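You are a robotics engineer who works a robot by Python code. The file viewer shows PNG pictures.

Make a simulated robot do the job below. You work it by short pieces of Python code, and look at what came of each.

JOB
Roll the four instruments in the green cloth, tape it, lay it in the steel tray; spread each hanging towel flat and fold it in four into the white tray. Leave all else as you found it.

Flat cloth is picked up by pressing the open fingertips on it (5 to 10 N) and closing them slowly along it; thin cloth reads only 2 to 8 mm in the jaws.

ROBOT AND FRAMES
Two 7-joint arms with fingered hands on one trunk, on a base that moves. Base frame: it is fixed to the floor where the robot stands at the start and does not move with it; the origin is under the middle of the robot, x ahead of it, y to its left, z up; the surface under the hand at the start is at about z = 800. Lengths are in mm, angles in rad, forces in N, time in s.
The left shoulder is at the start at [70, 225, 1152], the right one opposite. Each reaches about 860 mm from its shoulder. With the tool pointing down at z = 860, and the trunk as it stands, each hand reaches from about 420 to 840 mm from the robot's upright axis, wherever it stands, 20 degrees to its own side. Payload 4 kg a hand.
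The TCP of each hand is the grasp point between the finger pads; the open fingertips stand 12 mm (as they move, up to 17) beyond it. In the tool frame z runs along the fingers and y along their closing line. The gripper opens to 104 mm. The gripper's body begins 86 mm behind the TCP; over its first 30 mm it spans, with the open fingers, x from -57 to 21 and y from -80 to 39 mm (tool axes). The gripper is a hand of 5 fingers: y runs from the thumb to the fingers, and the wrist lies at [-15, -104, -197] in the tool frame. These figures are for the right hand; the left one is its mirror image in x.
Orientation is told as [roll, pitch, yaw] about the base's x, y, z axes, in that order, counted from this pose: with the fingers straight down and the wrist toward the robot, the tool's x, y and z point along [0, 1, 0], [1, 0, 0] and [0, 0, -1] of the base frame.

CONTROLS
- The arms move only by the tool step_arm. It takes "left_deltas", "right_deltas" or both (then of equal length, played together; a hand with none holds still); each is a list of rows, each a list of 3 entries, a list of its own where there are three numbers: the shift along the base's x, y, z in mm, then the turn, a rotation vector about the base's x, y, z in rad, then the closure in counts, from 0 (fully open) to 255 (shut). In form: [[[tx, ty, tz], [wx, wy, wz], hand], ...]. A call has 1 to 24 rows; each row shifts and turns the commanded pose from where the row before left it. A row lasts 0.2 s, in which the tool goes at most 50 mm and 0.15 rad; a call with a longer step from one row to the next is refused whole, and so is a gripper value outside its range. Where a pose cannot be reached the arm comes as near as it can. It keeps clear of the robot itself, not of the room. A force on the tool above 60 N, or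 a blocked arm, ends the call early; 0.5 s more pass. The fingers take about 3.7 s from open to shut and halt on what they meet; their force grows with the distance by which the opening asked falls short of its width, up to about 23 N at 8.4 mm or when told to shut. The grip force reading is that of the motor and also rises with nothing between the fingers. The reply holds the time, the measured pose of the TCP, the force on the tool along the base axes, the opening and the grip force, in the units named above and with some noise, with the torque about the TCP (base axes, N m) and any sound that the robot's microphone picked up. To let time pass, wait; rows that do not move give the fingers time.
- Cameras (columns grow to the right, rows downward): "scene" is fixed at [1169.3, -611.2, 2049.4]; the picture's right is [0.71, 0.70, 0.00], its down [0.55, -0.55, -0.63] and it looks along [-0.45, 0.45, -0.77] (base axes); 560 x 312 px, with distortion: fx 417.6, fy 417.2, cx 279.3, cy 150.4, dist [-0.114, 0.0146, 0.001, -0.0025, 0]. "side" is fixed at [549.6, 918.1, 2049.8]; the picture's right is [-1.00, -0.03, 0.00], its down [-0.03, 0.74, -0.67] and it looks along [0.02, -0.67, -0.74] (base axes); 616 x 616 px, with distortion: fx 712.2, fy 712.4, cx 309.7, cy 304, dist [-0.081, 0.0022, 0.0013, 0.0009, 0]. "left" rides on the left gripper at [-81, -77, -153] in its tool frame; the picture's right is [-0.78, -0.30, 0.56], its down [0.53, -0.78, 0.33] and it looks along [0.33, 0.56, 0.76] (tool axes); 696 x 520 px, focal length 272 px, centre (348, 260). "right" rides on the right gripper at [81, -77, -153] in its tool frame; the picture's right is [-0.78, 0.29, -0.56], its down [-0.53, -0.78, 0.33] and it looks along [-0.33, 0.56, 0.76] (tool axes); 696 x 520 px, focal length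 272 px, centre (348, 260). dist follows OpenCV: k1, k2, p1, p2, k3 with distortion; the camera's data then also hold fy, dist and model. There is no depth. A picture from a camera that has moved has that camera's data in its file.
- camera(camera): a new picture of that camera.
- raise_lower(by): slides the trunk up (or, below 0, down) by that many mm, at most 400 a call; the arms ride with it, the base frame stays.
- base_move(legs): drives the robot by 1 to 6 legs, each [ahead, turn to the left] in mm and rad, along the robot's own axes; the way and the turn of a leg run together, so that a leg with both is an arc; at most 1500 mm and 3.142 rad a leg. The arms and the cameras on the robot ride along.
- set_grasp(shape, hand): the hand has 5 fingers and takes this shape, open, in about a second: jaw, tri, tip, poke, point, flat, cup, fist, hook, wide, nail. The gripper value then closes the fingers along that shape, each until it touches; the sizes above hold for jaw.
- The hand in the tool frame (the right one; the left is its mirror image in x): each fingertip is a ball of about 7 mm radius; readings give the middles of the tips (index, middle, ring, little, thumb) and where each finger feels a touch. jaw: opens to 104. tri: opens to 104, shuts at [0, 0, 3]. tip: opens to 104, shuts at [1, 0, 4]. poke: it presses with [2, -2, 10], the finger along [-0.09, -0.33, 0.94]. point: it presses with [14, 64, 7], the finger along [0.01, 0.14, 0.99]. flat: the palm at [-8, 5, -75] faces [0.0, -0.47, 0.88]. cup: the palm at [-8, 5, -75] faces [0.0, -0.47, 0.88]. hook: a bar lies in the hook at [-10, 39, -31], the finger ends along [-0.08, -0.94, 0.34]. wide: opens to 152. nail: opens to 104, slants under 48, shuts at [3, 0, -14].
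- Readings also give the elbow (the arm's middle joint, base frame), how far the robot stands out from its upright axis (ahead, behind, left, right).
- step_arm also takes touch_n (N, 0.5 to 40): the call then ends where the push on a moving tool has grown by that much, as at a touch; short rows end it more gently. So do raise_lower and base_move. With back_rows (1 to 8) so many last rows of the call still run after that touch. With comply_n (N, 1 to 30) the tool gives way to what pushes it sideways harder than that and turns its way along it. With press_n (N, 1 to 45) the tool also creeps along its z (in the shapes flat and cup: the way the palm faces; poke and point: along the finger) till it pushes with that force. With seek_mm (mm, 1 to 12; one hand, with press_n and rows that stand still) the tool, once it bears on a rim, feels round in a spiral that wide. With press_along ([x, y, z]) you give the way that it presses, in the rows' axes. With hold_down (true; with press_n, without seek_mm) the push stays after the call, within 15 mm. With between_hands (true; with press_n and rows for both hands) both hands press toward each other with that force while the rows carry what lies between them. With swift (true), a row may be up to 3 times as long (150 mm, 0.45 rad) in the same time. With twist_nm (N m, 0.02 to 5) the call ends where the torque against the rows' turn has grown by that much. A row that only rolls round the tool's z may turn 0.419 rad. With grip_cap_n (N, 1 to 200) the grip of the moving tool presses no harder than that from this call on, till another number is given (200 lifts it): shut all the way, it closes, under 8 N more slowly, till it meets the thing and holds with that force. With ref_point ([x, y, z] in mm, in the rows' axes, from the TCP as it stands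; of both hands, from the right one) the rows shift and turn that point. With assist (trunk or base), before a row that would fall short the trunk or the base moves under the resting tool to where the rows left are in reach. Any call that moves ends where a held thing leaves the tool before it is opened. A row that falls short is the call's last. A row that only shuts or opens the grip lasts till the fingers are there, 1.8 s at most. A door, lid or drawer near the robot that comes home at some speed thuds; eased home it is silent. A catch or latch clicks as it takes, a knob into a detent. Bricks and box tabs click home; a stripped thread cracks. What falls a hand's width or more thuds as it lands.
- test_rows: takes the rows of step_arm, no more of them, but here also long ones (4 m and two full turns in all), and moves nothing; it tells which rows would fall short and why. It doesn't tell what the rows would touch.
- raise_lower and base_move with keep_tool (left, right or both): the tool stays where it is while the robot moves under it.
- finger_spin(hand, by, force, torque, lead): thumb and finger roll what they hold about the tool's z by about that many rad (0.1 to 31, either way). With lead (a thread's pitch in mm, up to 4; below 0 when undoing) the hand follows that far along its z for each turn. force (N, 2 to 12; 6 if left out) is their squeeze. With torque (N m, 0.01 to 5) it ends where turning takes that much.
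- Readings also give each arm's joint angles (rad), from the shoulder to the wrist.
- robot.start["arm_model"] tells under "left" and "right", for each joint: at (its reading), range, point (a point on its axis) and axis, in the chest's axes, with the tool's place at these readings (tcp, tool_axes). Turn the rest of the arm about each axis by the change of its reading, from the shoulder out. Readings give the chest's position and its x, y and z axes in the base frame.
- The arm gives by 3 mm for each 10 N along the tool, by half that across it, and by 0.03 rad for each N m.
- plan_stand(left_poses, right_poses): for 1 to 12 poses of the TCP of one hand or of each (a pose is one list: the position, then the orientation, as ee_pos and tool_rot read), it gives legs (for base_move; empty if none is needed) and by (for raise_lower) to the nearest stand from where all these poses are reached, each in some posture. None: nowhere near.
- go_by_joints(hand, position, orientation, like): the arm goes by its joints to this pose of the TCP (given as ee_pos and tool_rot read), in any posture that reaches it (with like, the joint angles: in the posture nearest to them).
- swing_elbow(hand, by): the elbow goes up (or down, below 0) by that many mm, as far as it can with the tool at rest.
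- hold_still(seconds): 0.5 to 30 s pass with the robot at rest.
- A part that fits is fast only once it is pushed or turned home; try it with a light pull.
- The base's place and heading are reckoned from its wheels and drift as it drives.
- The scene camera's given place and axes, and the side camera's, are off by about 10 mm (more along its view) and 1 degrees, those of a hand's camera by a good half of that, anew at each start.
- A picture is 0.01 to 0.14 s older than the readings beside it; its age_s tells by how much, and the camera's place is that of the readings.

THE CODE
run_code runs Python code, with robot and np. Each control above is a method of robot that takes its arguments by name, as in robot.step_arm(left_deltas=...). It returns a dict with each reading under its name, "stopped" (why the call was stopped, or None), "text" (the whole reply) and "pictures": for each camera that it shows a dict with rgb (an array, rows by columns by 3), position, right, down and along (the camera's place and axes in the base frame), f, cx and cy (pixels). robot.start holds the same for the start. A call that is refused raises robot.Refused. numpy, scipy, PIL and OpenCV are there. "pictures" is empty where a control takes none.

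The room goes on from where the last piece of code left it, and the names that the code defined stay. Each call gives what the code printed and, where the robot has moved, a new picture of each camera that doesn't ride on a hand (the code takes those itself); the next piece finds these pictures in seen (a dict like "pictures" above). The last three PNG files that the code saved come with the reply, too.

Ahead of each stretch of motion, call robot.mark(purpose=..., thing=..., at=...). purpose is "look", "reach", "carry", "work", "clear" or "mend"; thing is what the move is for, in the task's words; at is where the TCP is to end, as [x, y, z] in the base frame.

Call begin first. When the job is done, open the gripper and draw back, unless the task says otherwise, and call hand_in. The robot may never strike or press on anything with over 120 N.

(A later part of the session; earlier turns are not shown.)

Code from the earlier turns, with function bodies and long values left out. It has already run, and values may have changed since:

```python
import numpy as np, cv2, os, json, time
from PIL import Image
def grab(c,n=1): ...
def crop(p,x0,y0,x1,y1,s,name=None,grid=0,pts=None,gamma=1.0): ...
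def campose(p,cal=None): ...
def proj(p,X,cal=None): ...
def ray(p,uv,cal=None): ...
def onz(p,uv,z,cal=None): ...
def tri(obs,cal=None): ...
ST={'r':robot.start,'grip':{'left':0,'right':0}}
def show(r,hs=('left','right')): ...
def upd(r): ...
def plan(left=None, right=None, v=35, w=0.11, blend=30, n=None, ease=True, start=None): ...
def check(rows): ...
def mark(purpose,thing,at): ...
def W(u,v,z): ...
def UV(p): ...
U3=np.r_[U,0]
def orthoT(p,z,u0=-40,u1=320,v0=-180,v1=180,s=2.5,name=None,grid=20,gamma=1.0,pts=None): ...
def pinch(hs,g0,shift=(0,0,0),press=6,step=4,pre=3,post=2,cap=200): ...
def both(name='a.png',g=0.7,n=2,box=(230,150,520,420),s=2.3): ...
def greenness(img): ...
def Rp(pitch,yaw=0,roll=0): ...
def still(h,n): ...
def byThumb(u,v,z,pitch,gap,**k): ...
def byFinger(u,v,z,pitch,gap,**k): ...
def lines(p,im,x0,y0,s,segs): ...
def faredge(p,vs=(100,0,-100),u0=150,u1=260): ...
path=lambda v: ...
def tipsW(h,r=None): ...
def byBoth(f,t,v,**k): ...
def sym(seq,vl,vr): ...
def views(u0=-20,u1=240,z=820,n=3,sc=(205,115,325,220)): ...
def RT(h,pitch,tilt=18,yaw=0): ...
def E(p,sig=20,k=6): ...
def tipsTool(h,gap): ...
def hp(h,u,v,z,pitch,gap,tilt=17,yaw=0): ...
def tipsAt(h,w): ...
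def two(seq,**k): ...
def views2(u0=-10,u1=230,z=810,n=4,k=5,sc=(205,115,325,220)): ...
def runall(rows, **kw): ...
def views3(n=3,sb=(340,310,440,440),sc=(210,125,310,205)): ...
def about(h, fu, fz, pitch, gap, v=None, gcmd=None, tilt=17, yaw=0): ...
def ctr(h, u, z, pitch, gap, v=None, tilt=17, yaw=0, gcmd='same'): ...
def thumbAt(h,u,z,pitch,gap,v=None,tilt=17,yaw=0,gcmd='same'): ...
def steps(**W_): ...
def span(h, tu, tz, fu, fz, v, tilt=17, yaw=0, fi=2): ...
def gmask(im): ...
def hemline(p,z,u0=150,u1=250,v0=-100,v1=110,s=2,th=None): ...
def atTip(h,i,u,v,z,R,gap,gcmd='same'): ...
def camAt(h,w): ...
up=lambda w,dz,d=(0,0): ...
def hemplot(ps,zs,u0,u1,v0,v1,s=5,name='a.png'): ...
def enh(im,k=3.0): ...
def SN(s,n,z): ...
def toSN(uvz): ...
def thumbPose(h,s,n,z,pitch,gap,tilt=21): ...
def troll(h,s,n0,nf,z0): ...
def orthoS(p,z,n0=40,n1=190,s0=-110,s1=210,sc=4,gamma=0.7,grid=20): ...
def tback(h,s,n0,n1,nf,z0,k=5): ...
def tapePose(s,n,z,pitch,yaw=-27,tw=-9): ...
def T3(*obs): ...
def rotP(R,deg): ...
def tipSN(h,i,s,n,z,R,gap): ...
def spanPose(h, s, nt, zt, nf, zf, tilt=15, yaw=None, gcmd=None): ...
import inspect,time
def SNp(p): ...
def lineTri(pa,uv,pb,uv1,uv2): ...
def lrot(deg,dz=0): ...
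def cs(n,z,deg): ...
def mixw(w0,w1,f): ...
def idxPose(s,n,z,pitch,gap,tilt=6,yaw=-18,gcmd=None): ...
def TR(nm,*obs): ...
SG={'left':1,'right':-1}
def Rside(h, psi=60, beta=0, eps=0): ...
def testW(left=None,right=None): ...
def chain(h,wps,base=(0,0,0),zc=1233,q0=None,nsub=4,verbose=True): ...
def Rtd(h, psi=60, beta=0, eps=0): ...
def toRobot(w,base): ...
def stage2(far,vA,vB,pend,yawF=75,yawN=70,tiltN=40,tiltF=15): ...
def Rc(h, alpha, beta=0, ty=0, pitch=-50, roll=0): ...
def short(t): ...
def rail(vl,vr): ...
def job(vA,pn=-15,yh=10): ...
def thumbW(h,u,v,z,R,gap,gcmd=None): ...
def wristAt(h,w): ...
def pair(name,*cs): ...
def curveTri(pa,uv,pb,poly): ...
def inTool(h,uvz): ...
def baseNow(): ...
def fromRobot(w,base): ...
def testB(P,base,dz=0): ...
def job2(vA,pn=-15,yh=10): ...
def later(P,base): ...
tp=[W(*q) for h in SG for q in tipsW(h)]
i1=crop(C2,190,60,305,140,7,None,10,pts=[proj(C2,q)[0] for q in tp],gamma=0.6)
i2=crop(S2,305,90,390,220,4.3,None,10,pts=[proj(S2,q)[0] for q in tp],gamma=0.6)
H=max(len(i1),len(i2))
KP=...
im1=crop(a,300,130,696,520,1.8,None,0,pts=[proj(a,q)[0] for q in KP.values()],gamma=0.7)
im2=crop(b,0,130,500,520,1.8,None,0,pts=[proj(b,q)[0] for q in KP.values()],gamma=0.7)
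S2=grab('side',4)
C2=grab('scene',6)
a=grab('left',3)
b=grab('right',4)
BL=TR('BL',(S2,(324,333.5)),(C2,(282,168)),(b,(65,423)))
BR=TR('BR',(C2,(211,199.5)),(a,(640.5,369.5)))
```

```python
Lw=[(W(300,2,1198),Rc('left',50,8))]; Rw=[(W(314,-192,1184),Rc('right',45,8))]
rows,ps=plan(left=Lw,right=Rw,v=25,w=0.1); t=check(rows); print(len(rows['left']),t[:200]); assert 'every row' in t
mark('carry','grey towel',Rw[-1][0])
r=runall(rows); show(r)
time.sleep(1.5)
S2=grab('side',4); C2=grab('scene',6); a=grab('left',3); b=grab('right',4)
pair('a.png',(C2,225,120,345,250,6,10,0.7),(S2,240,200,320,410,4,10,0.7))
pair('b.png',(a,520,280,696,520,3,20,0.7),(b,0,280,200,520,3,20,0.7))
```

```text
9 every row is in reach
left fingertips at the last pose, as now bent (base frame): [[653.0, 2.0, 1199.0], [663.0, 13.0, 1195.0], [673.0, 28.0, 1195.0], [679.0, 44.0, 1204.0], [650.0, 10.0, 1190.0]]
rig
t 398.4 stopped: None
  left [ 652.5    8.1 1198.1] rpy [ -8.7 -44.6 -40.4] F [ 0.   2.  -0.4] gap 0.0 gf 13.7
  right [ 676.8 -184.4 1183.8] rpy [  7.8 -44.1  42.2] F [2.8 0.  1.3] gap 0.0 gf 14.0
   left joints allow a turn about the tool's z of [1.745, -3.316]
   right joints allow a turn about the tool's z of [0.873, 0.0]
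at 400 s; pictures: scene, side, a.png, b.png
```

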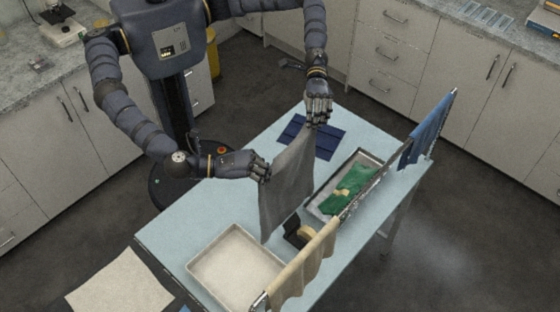

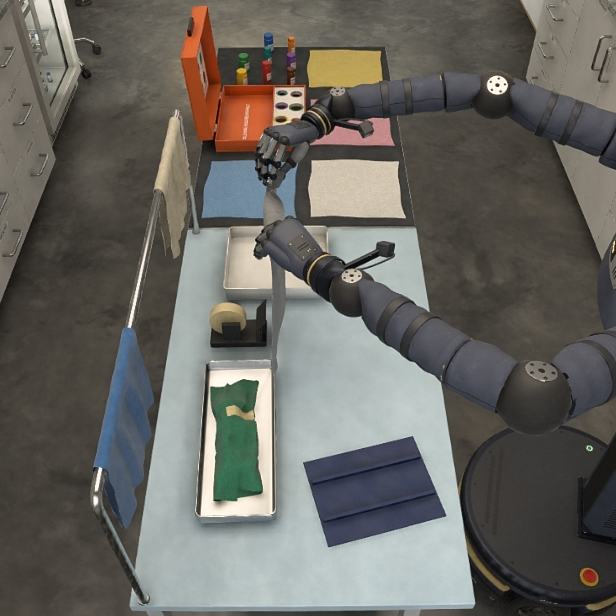

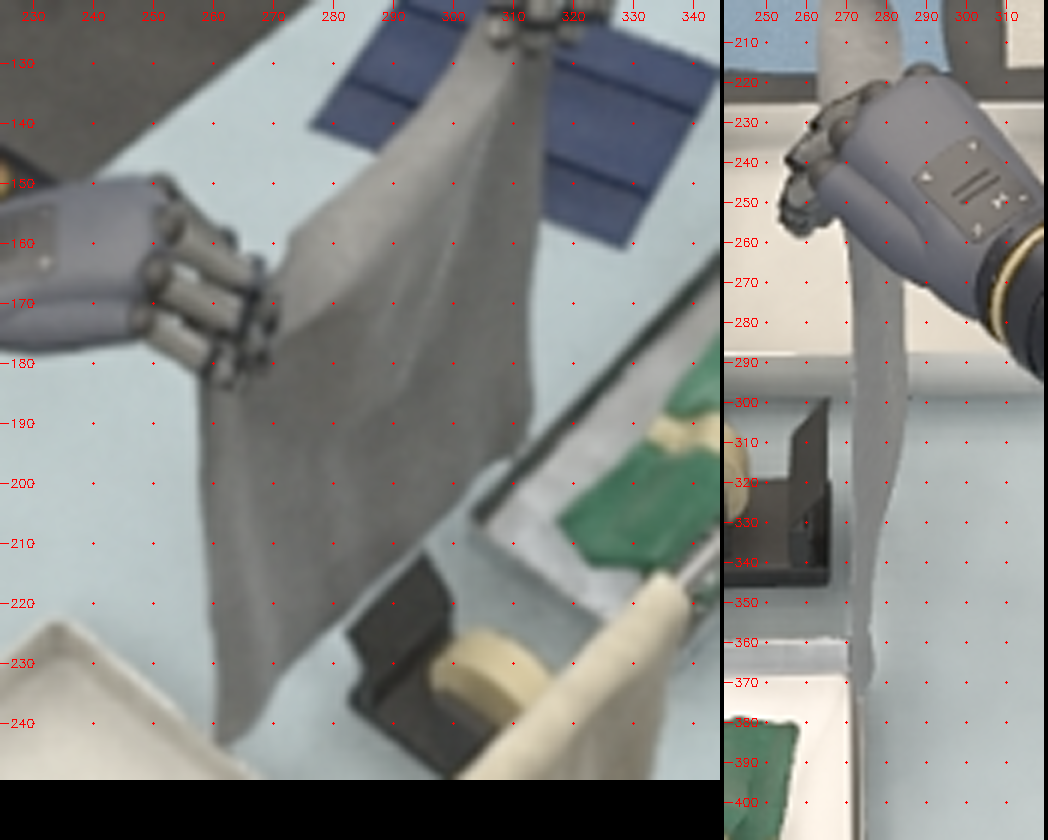

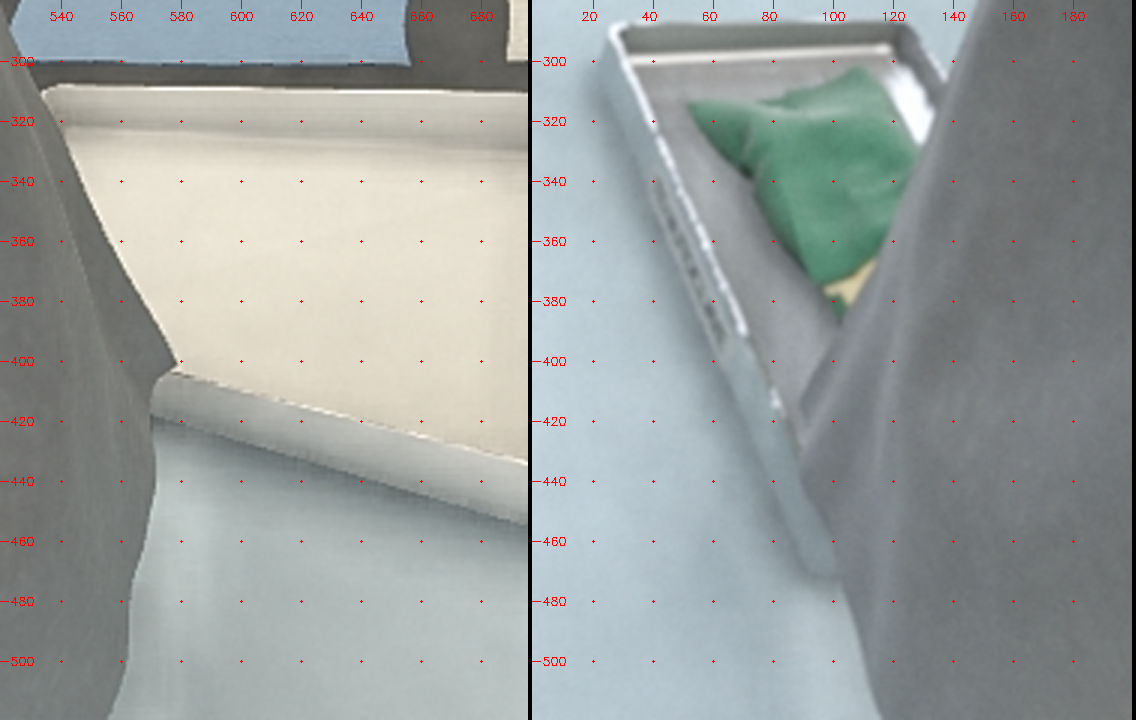

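```python
BL=TR('BL',(C2,(312.5,193)),(b,(89,418)))
BR=TR('BR',(C2,(260.5,243.5)),(a,(579,401)))
print(np.linalg.norm(BL-BR),(BL+BR)/2)
print(UV(onz(S2,(274,372),838)))
```

```text
BL [319.5  26.2 838.2] [-0.5  0.9 -0.1 -0.3]
BR [ 316.7 -236.6  843.8] [-1.2 -0.2 -0.4  0.3]
262.9419525079124 [ 318.1 -105.2  841. ]
[[318.2   9.  838. ]]
at 400 s; pictures: none, as the robot has not moved
```

```python
LP=[(295,14,1185),(292,14,1161),(276,14,1153),(240,14,1123),(120,14,1008),(5,14,890)]
off=[(14,-17),(14,-17),(14,-17),(15,-16),(16,-12),(17,-5)]
be=[8,8,8,8,5,0]; al=[50,50,50,50,52,55]; ar=[45,45,45,45,50,55]
Lw=[(W(*q),Rc('left',a_,b_)) for q,a_,b_ in zip(LP,al,be)]
Rw=[(W(q[0]+o[0],q[1]-196,q[2]+o[1]),Rc('right',a_,b_)) for q,o,a_,b_ in zip(LP,off,ar,be)]
r1,_=plan(left=Lw[:4],right=Rw[:4],v=11,blend=6,ease=False)
r2,_=plan(left=Lw[4:],right=Rw[4:],v=24,blend=30,start={'left':Lw[3],'right':Rw[3]})
rows={h:r1[h]+r2[h] for h in r1}; t=check(rows); print(len(rows['left']),t[:200]); assert 'every row' in t
mark('work','grey towel',Rw[-1][0])
r=runall(rows); show(r)
S2=grab('side',4); C2=grab('scene',6); a=grab('left',3); b=grab('right',4)
def tops(name='a.png',u0=-90,u1=360,v0=-280,v1=170,s=1.6,z=803,grid=50,gamma=0.8):
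    Image.fromarray(np.hstack([orthoT(p,z,u0,u1,v0,v1,s,None,grid,gamma) for p in (S2,C2)])).save(name)
def hands(name='b.png'):
    Image.fromarray(np.hstack([crop(a,0,0,696,520,1,None,0,gamma=0.8),crop(b,0,0,696,520,1,None,0,gamma=0.8)])).save(name)
tops(); hands()
```

```text
25 every row is in reach
left fingertips at the last pose, as now bent (base frame): [[358.0, -2.0, 891.0], [368.0, 9.0, 888.0], [380.0, 22.0, 890.0], [386.0, 38.0, 900.0], [356.0, 7.0, 882.0]]
right fin
t 406.4 stopped: None
  left [357.4   5.9 890.4] rpy [  0.2 -49.8 -52.2] F [-0.3  1.7  0.5] gap 0.0 gf 14.1
  right [ 384.9 -190.3  886.1] rpy [  0.  -50.   58.2] F [3.6 0.6 2.8] gap 0.0 gf 14.3
   left joints allow a turn about the tool's z of [0.873, -2.443]
   right joints allow a turn about the tool's z of [0.698, -4.014]
at 406 s; pictures: scene, side, a.png, b.png
```

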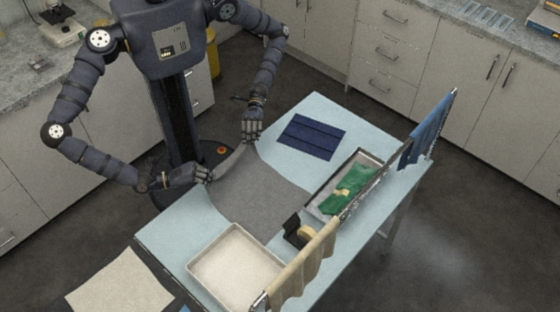

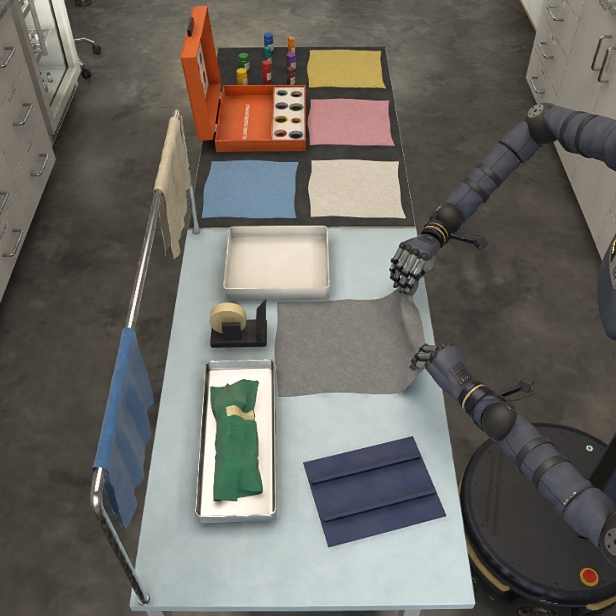

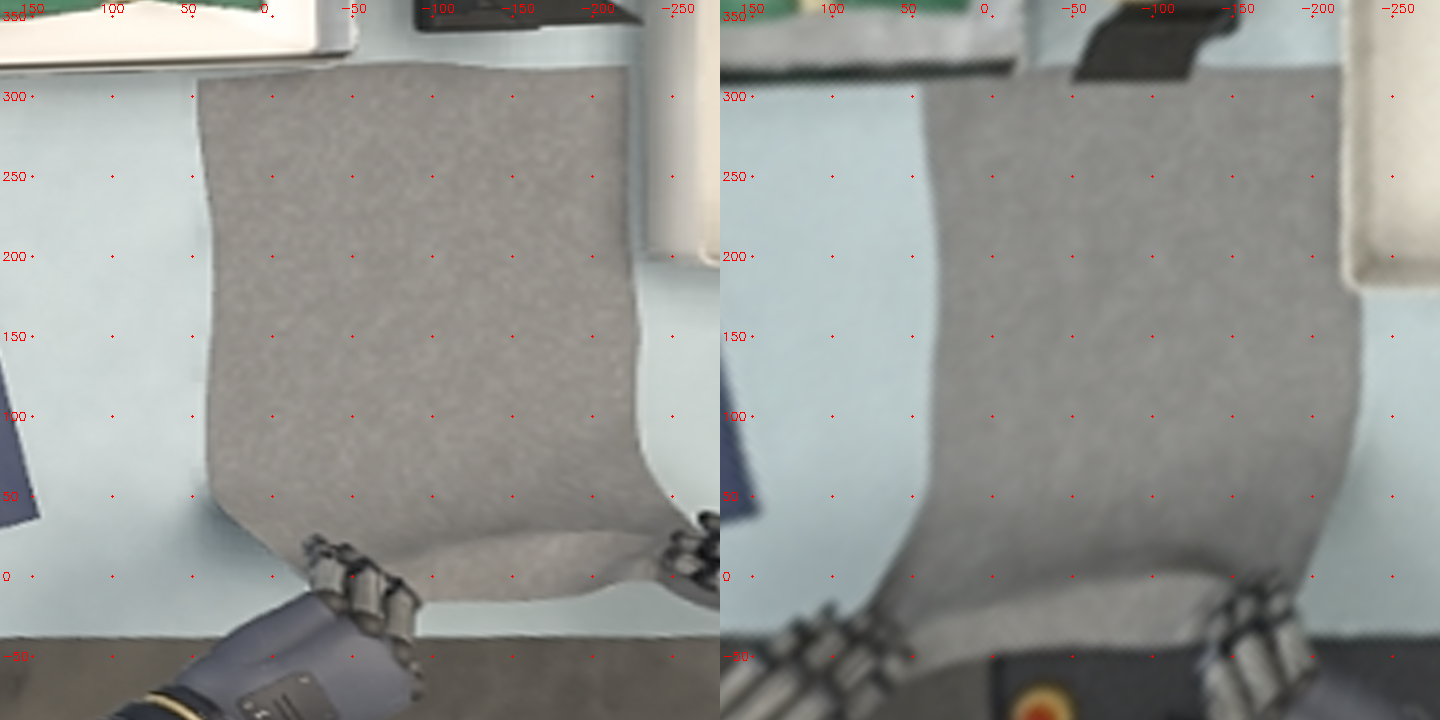

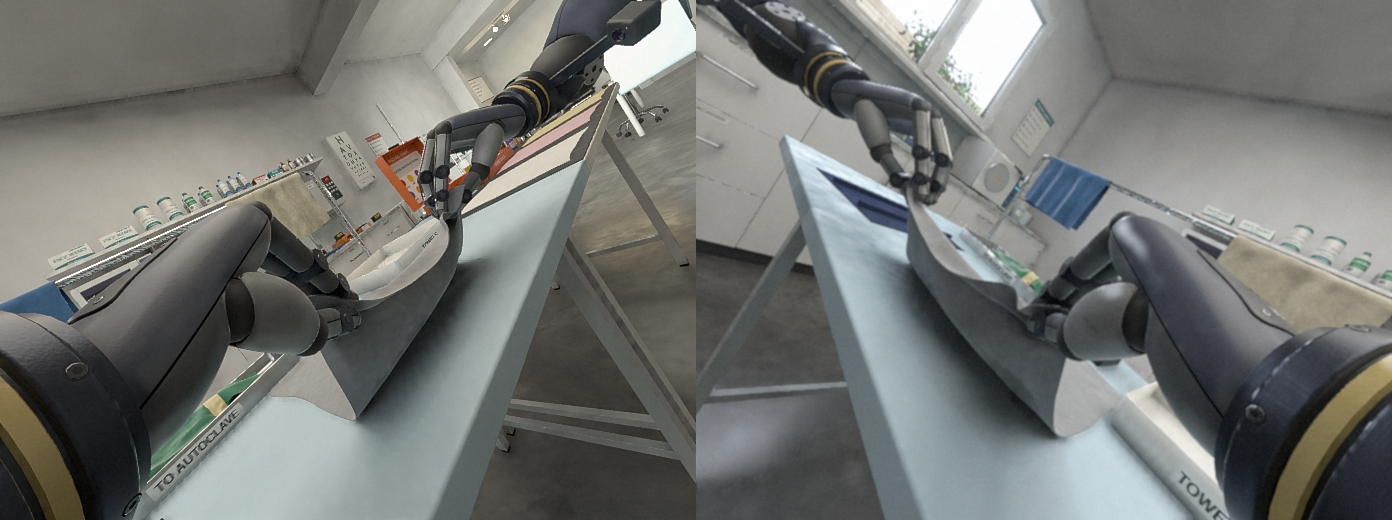

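```python
def edgeov(name='a.png'):
    ims=[]
    for p in (a,b):
        pts=[proj(p,W(-38.5,v,z))[0] for v in range(-400,300,25) for z in (800,777) if (W(-38.5,v,z)-campose(p)[0])@campose(p)[1][:,2]>20]
        x0=380 if p is a else 0
        ims.append(crop(p,x0,130,x0+316,520,2.2,None,0,pts=pts,gamma=0.8))
    Image.fromarray(np.hstack(ims)).save(name)
edgeov()
```

```text
at 406 s; pictures: a.png
```

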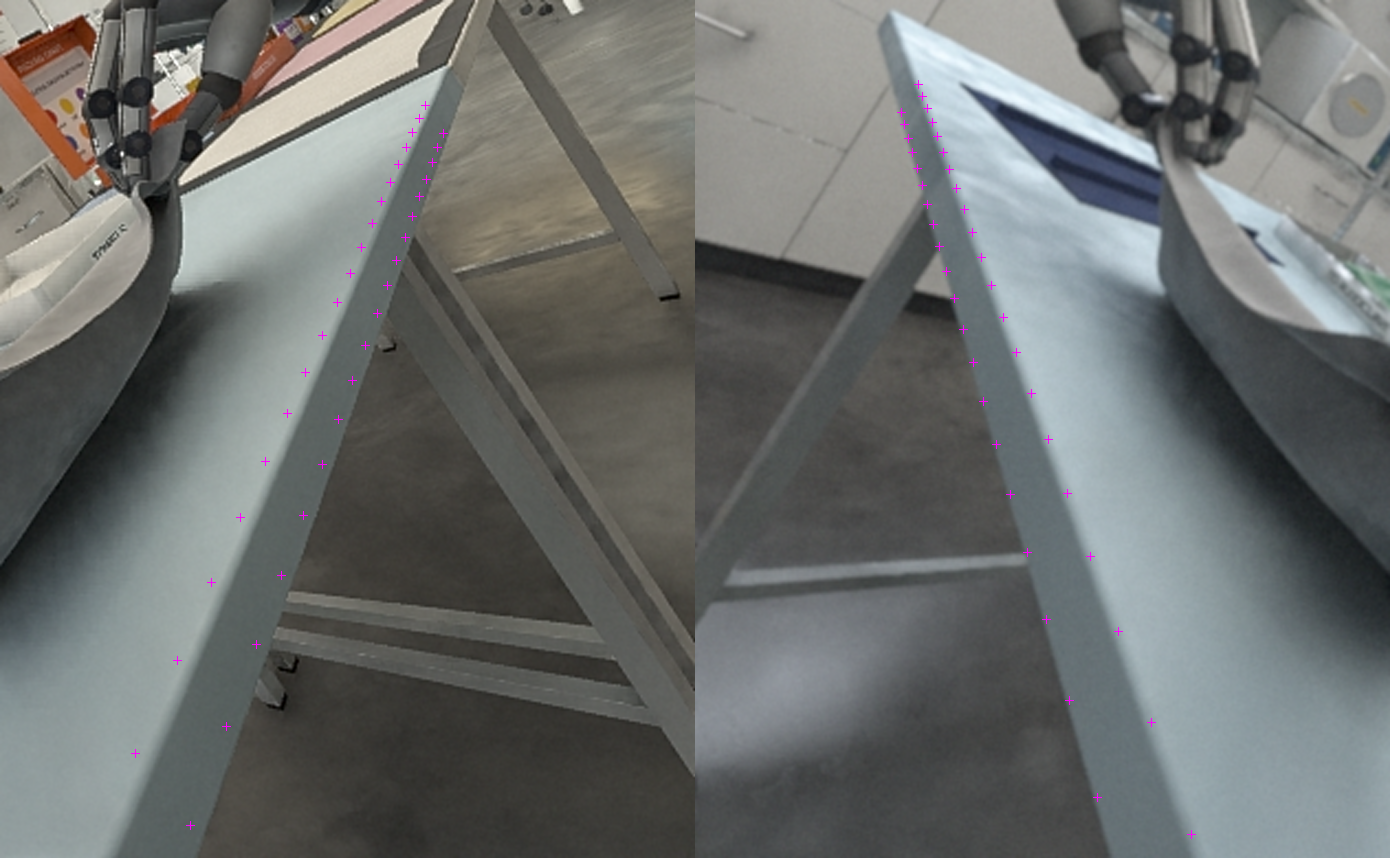

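```python
print(UV(onz(a,(470.9,420.9),800)),UV(onz(b,(188.6,416.4),800)),UV(onz(a,(380+200/2.2,130+858/2.2),777)),UV(onz(b,((1108-695)/2.2,130+858/2.2),777)))
Lw=[(W(-28,14,850),Rc('left',55)),(W(-47,14,824),Rc('left',55))]; Rw=[(W(-12,-184,848),Rc('right',55)),(W(-31,-184,824),Rc('right',55))]
rows,ps=plan(left=Lw,right=Rw,v=16,blend=15); t=check(rows); assert 'every row' in t
mark('work','grey towel',Rw[-1][0])
r=runall(rows); show(r)
for h in SG: print(tipsW(h).round(0).tolist())
S2=grab('side',4); C2=grab('scene',6); a=grab('left',3); b=grab('right',4)
tops(); hands()
```

```text
[[-42.7  18.3 800. ]] [[ -40.2 -174.6  800. ]] [[-43.6  55.1 777. ]] [[ -39.6 -213.2  777. ]]
t 408.3 stopped: None
  left [306.    1.9 823.8] rpy [  0.3 -50.3 -52.3] F [0.2 1.4 1.6] gap 0.0 gf 13.7
  right [ 332.7 -194.3  823.6] rpy [  0.  -50.   58.2] F [ 0.9 -2.3  3.7] gap 0.0 gf 14.7
   left joints allow a turn about the tool's z of [2.094, -2.443]
   right joints allow a turn about the tool's z of [0.873, -3.84]
[[-47.0, 7.0, 824.0], [-35.0, 17.0, 822.0], [-24.0, 30.0, 823.0], [-15.0, 45.0, 833.0], [-48.0, 16.0, 815.0]]
[[-28.0, -177.0, 825.0], [-19.0, -186.0, 822.0], [-7.0, -199.0, 823.0], [-0.0, -215.0, 833.0], [-32.0, -185.0, 816.0]]
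at 408 s; pictures: scene, side, a.png, b.png
```

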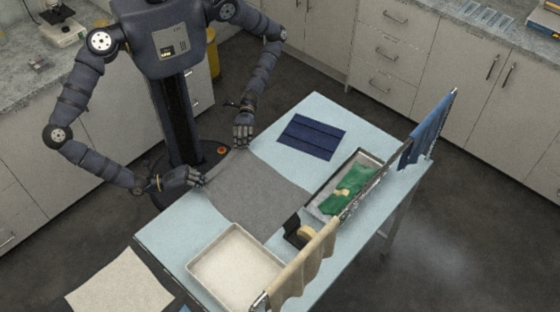

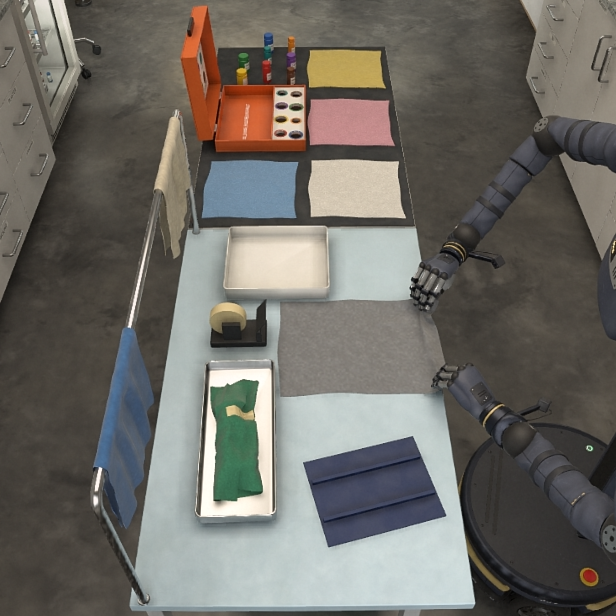

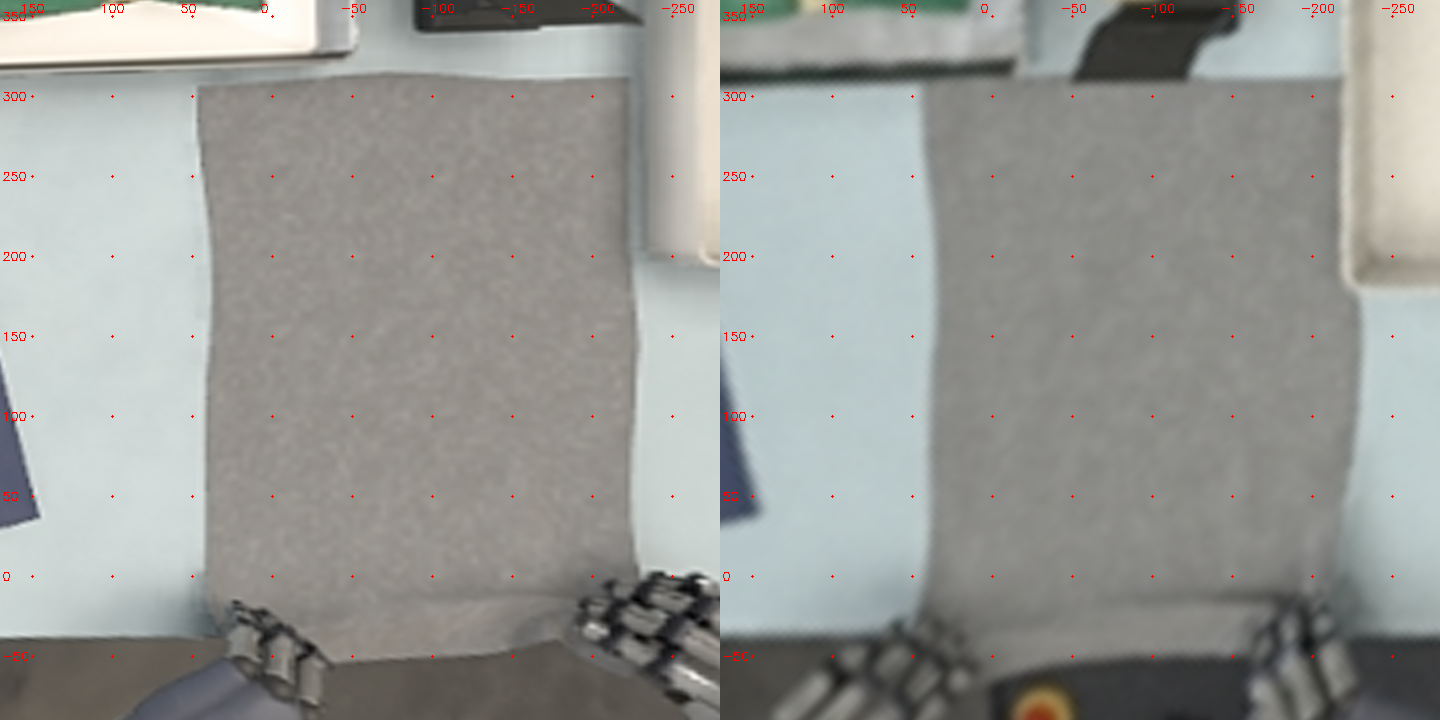

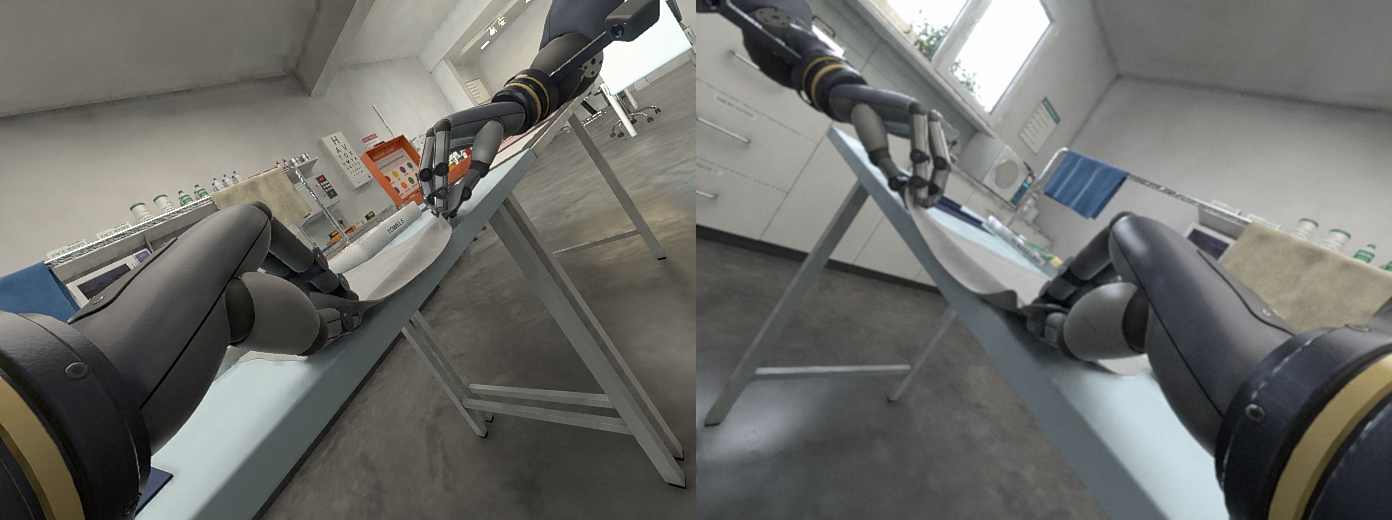

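```python
def seqT(h,L):
    # rows of (u,v,z of thumb, alpha, pitch, gap now, gap asked)
    return [thumbW(h,u,v,z,Rc(h,al,0,0,pt),g,gc) for u,v,z,al,pt,g,gc in L]
gs=[0,3,8,14,20,26,32,38,44,48,50]
f=np.array([0,0.02,0.1,0.2,0.32,0.45,0.58,0.72,0.86,0.95,1])
Ll=[(-48-5*min(1,x*4),16+3*x,814-43*x,55-35*x,-50-5*x,g,50) for x,g in zip(f,gs)]
ur=[-32,-33,-38,-44,-49,-51,-51,-51,-51,-51,-51]; zr=[815,815,815,814,809,800,791,783,777,773,771]
Lr=[(u,-185-19*min(1,x*1.5),z,55+3*x,-50-5*x,g,50) for x,g,u,z in zip(f,gs,ur,zr)]
Lw=seqT('left',Ll); Rw=seqT('right',Lr)
print([tipsAt('left',w[:2]+(g,))[:4,2].min().round() for w,g in zip(Lw,gs)],[tipsAt('right',w[:2]+(g,))[:4,2].min().round() for w,g in zip(Rw,gs)])
print(camAt('left',Lw[-1]),camAt('right',Rw[-1]),wristAt('left',Lw[-1]),wristAt('right',Rw[-1]))
rows=steps(left=Lw,right=Rw); rows['left'][0][0][2]+=0.1
t=check(rows); print(t[:300]); assert 'every row' in t
mark('clear','grey towel',Rw[-1][0])
r=runall(rows); show(r)
r=upd(robot.hold_still(seconds=1.0))
for h in SG: print(tipsW(h).round(0).tolist())
S2=grab('side',4); C2=grab('scene',6); a=grab('left',3); b=grab('right',4)
tops(); pair('b.png',(a,250,170,520,420,2.6,20,0.7),(b,176,170,446,420,2.6,20,0.7))
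```

```text
[np.float64(825.0), np.float64(826.0), np.float64(827.0), np.float64(827.0), np.float64(827.0), np.float64(826.0), np.float64(826.0), np.float64(825.0), np.float64(824.0), np.float64(824.0), np.float64(824.0)] [np.float64(826.0), np.float64(828.0), np.float64(832.0), np.float64(836.0), np.float64(836.0), np.float64(832.0), np.float64(828.0), np.float64(825.0), np.float64(824.0), np.float64(824.0), np.float64(824.0)]
[-224.5   -4.8  824.4] [-200.8 -290.8  824.4] [-240.1  103.1  827.6] [-146.7 -385.4  827.6]
every row is in reach
left fingertips at the last pose, as now bent (base frame): [[319.0, -4.0, 801.0], [321.0, 11.0, 798.0], [323.0, 29.0, 800.0], [319.0, 45.0, 808.0], [313.0, 2.0, 791.0]]
right fingertips at the last pose, as now bent (base frame): [[322.0, -195.0, 802.0], [333.0, -203.0, 798.0]
t 410.8 stopped: None
  left [314.    1.3 800.1] rpy [ -0.7 -54.7 -16. ] F [-2.8  2.3 -0.5] gap 49.8 gf 0.0
  right [ 320.8 -201.5  799.9] rpy [ -0.2 -54.7  61.3] F [ 2.4 -0.6  2.7] gap 51.2 gf 0.1
   left joints allow a turn about the tool's z of [0.873, -1.396]
   right joints allow a turn about the tool's z of [1.92, -2.967]
[[-19.0, 1.0, 823.0], [-14.0, 16.0, 824.0], [-12.0, 32.0, 827.0], [-15.0, 51.0, 834.0], [-55.0, 19.0, 771.0]]
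[[-37.0, -169.0, 824.0], [-22.0, -177.0, 824.0], [-10.0, -189.0, 826.0], [-2.0, -205.0, 834.0], [-52.0, -205.0, 770.0]]
at 412 s; pictures: scene, side, a.png, b.png
```

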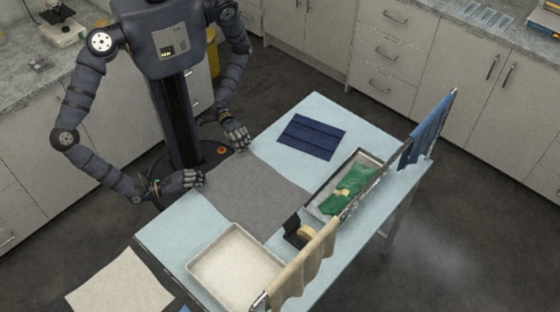

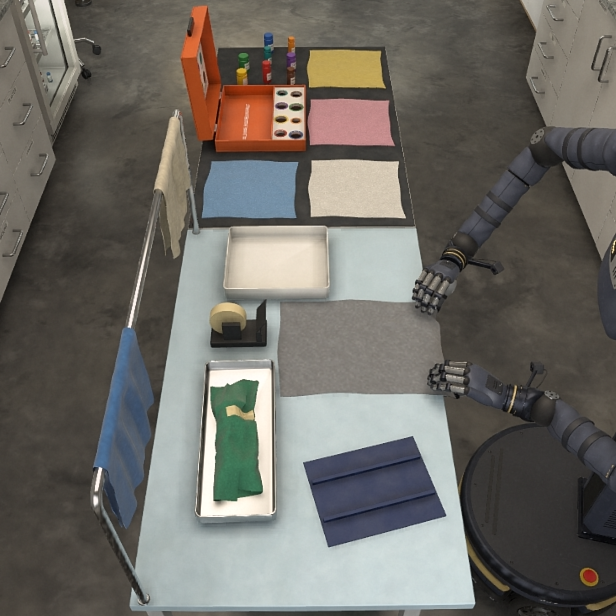

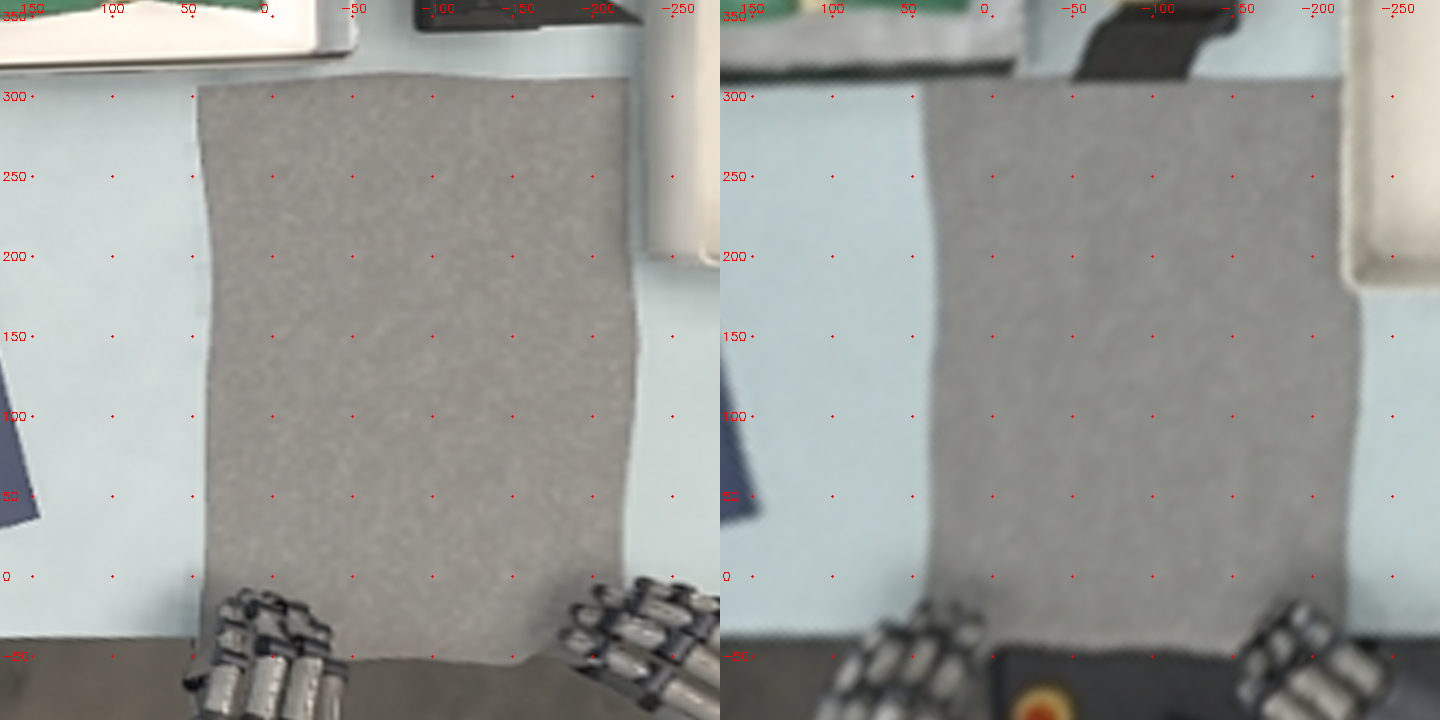

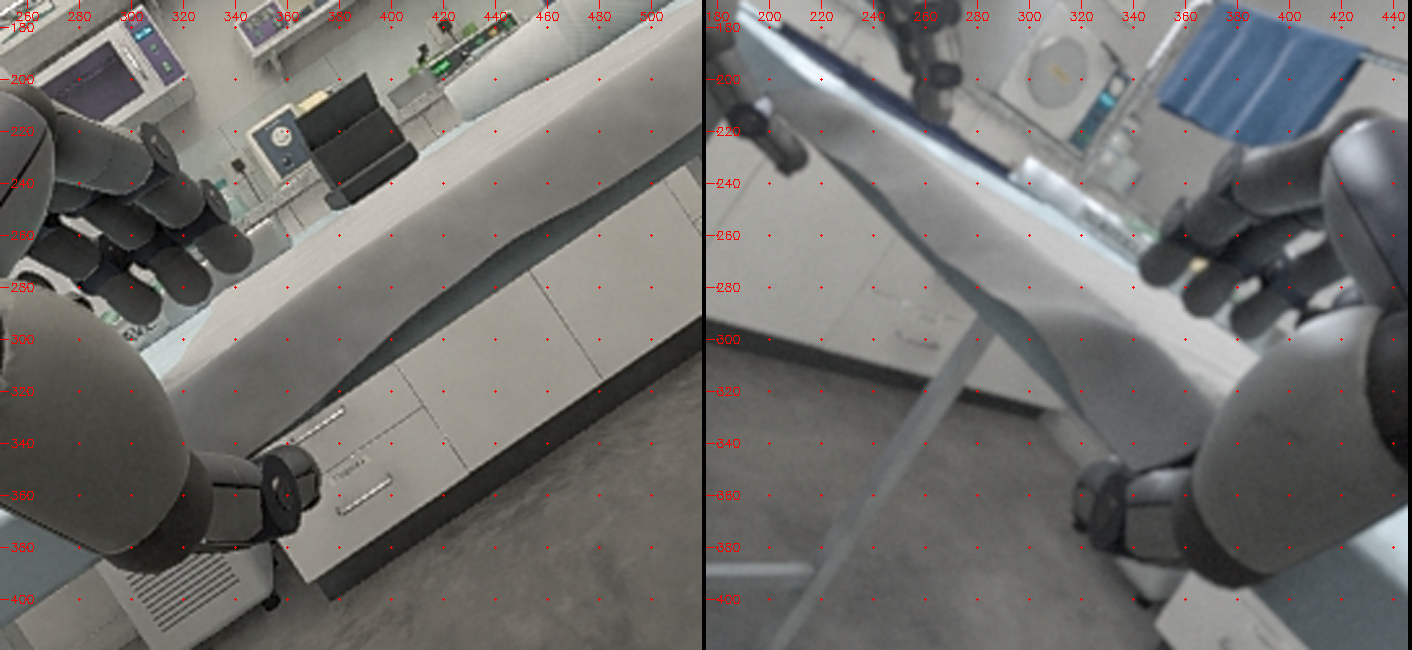

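```python
pair('a.png',(a,500,90,696,270,3.6,10,0.7),(b,170,170,300,300,5,10,0.7))
pair('b.png',(a,290,270,420,390,5.4,10,0.7),(b,280,270,410,390,5.4,10,0.7))
```

```text
at 412 s; pictures: a.png, b.png
```

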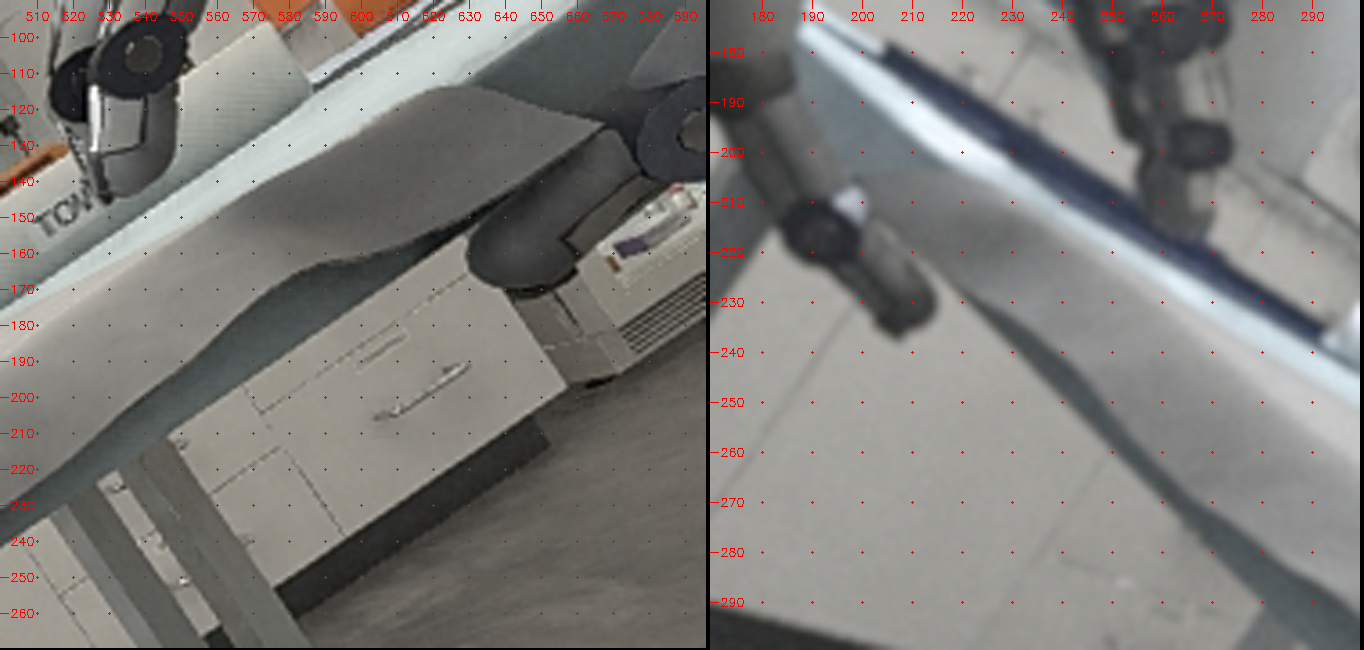

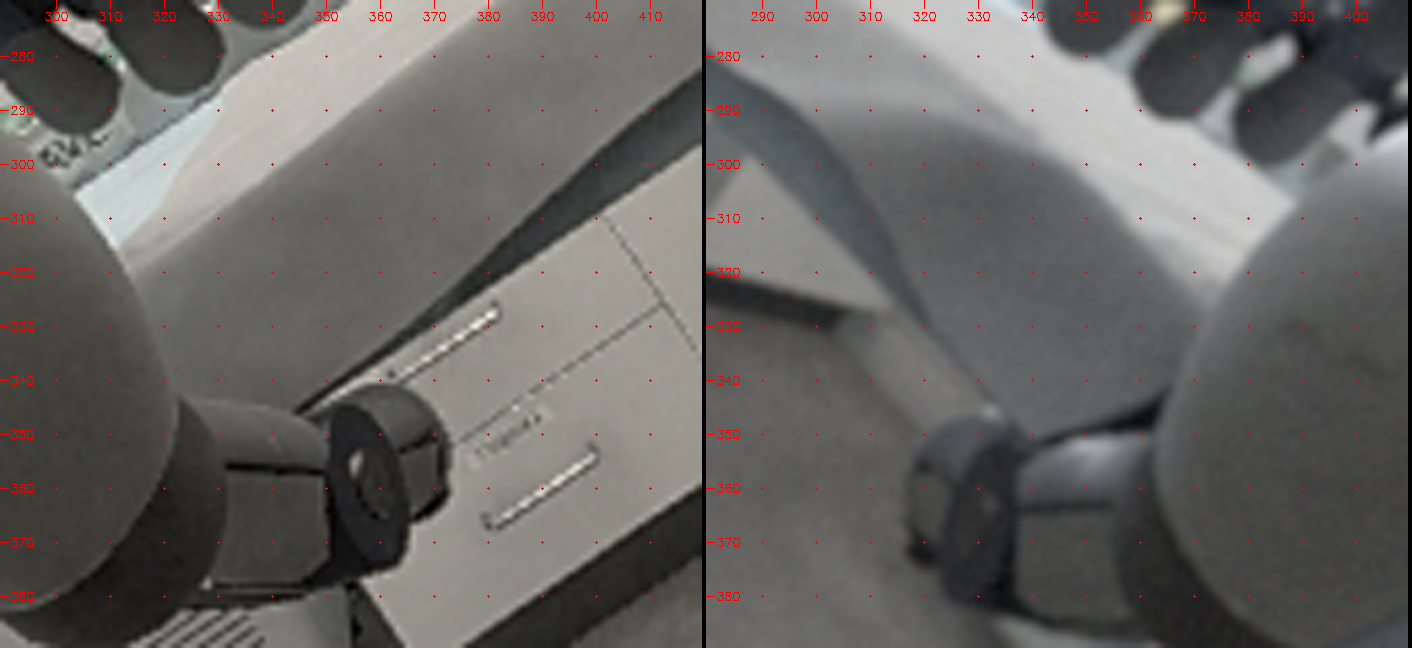

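```python
TR('Rcorner',(a,(667,125.5)),(b,(338,350)))
TR('Lcorner?',(b,(198,204)),(S2,(444,393)))
hemA=[(345,346),(360,335),(375,321),(390,306),(405,293),(420,281),(445,263),(470,251),(495,235),(520,217),(550,193),(570,175),(590,164),(610,159),(635,146),(667,125.5)]
for uv in [(210,220),(220,227),(240,243),(260,265),(280,279),(300,294),(320,329),(330,342)]: print(uv,curveTri(b,uv,a,hemA))
print(UV(onz(b,(198,204),783)))
print('slab lower edge',UV(onz(a,(380,323.5),777)),UV(onz(a,(600,178),777)),UV(onz(b,(310,322),777)))
def onU(p,uv,u):
    o,d=ray(p,uv); d=d[0]; t=(u-UV(o)[0])/(d@U3); return UV(o+t*d).round(1)
print([onU(a,(380,323.5),u) for u in (-39,-42)],[onU(b,(310,322),u) for u in (-39,-42)])
```

```text
Rcorner [ -65.2 -213.6  785.3] [-1.9 -2.5 -2.1  2.3]
Lcorner? [-65.5  42.7 791. ] [ 4.6  2.9 10.5  3.4]
(210, 220) (array([-83.4, -29.2, 792.3]), 0.0)
(220, 227) (array([-74.8, -36. , 791.8]), 1.5)
(240, 243) (array([-50.2, -40.5, 787.3]), 2.3)
(260, 265) (array([ 11.1,  -7.6, 767.6]), 0.0)
(280, 279) (array([ -7. , -73.5, 777.5]), 0.0)
(300, 294) (array([ 48.7, -58.6, 766.3]), 1.2)
(320, 329) (array([ -51. , -184.8,  783.9]), 0.0)
(330, 342) (array([ -47.6, -195.3,  781.4]), 0.2)
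[[-43.4 112.6 783. ]]
slab lower edge [[-48.6  -3.3 777. ]] [[ -54.9 -172.1  777. ]] [[ -34.6 -161.4  777. ]]
[array([-39. ,  -3. , 774.5]), array([-42. ,  -3.1, 775.3])] [array([ -39. , -164.8,  778.4]), array([ -42. , -167.1,  779.4])]
at 412 s; pictures: none, as the robot has not moved
```

```python
gs=[49,45,40,34,29,24,22,22]
Ll=[(u,v,z,20,pt,g,22) for (u,v,z,pt),g in zip([(-52,19,772,-55),(-51.5,19,779,-55),(-51.5,19,787,-55),(-51.5,19,795,-55),(-51.5,19,803,-55),(-50,19,810,-55),(-46,18,813,-54),(-43,17,814,-53)],gs)]
Lr=[(u,v,z,58,pt,g,22) for (u,v,z,pt),g in zip([(-50,-200,771,-55),(-49.5,-198,778,-55),(-49.5,-198,786,-55),(-49.5,-198,794,-55),(-49.5,-198,802,-55),(-48.5,-198,810,-55),(-45,-196,814,-54),(-42,-195,815,-53)],gs)]
Lw=seqT('left',Ll); Rw=seqT('right',Lr)
rows=steps(left=Lw,right=Rw); t=check(rows); assert 'every row' in t
mark('reach','grey towel',Rw[-1][0])
r=runall(rows); show(r)
for h in SG: print(tipsW(h).round(0).tolist())
a=grab('left',3); b=grab('right',4)
pair('a.png',(a,280,230,450,390,4,10,0.7),(b,250,230,420,390,4,10,0.7))
pair('b.png',(a,500,70,696,250,3.6,10,0.7),(b,150,140,300,290,4.3,10,0.7))
```

```text
t 413.9 stopped: None
  left [318.    3.  830.8] rpy [  0.  -53.3 -16.7] F [-3.2  2.8 -0.8] gap 21.0 gf 0.1
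  right [ 326.2 -198.9  832.2] rpy [  0.3 -53.2  60.9] F [2.3 0.1 3.4] gap 21.2 gf 0.1
   left joints allow a turn about the tool's z of [4.887, -1.222]
   right joints allow a turn about the tool's z of [1.745, -3.84]
[[-23.0, 5.0, 844.0], [-18.0, 20.0, 842.0], [-15.0, 36.0, 845.0], [-18.0, 54.0, 855.0], [-43.0, 18.0, 814.0]]
[[-35.0, -173.0, 844.0], [-20.0, -182.0, 844.0], [-9.0, -192.0, 846.0], [0.0, -209.0, 855.0], [-42.0, -195.0, 815.0]]
at 414 s; pictures: scene, side, a.png, b.png
```

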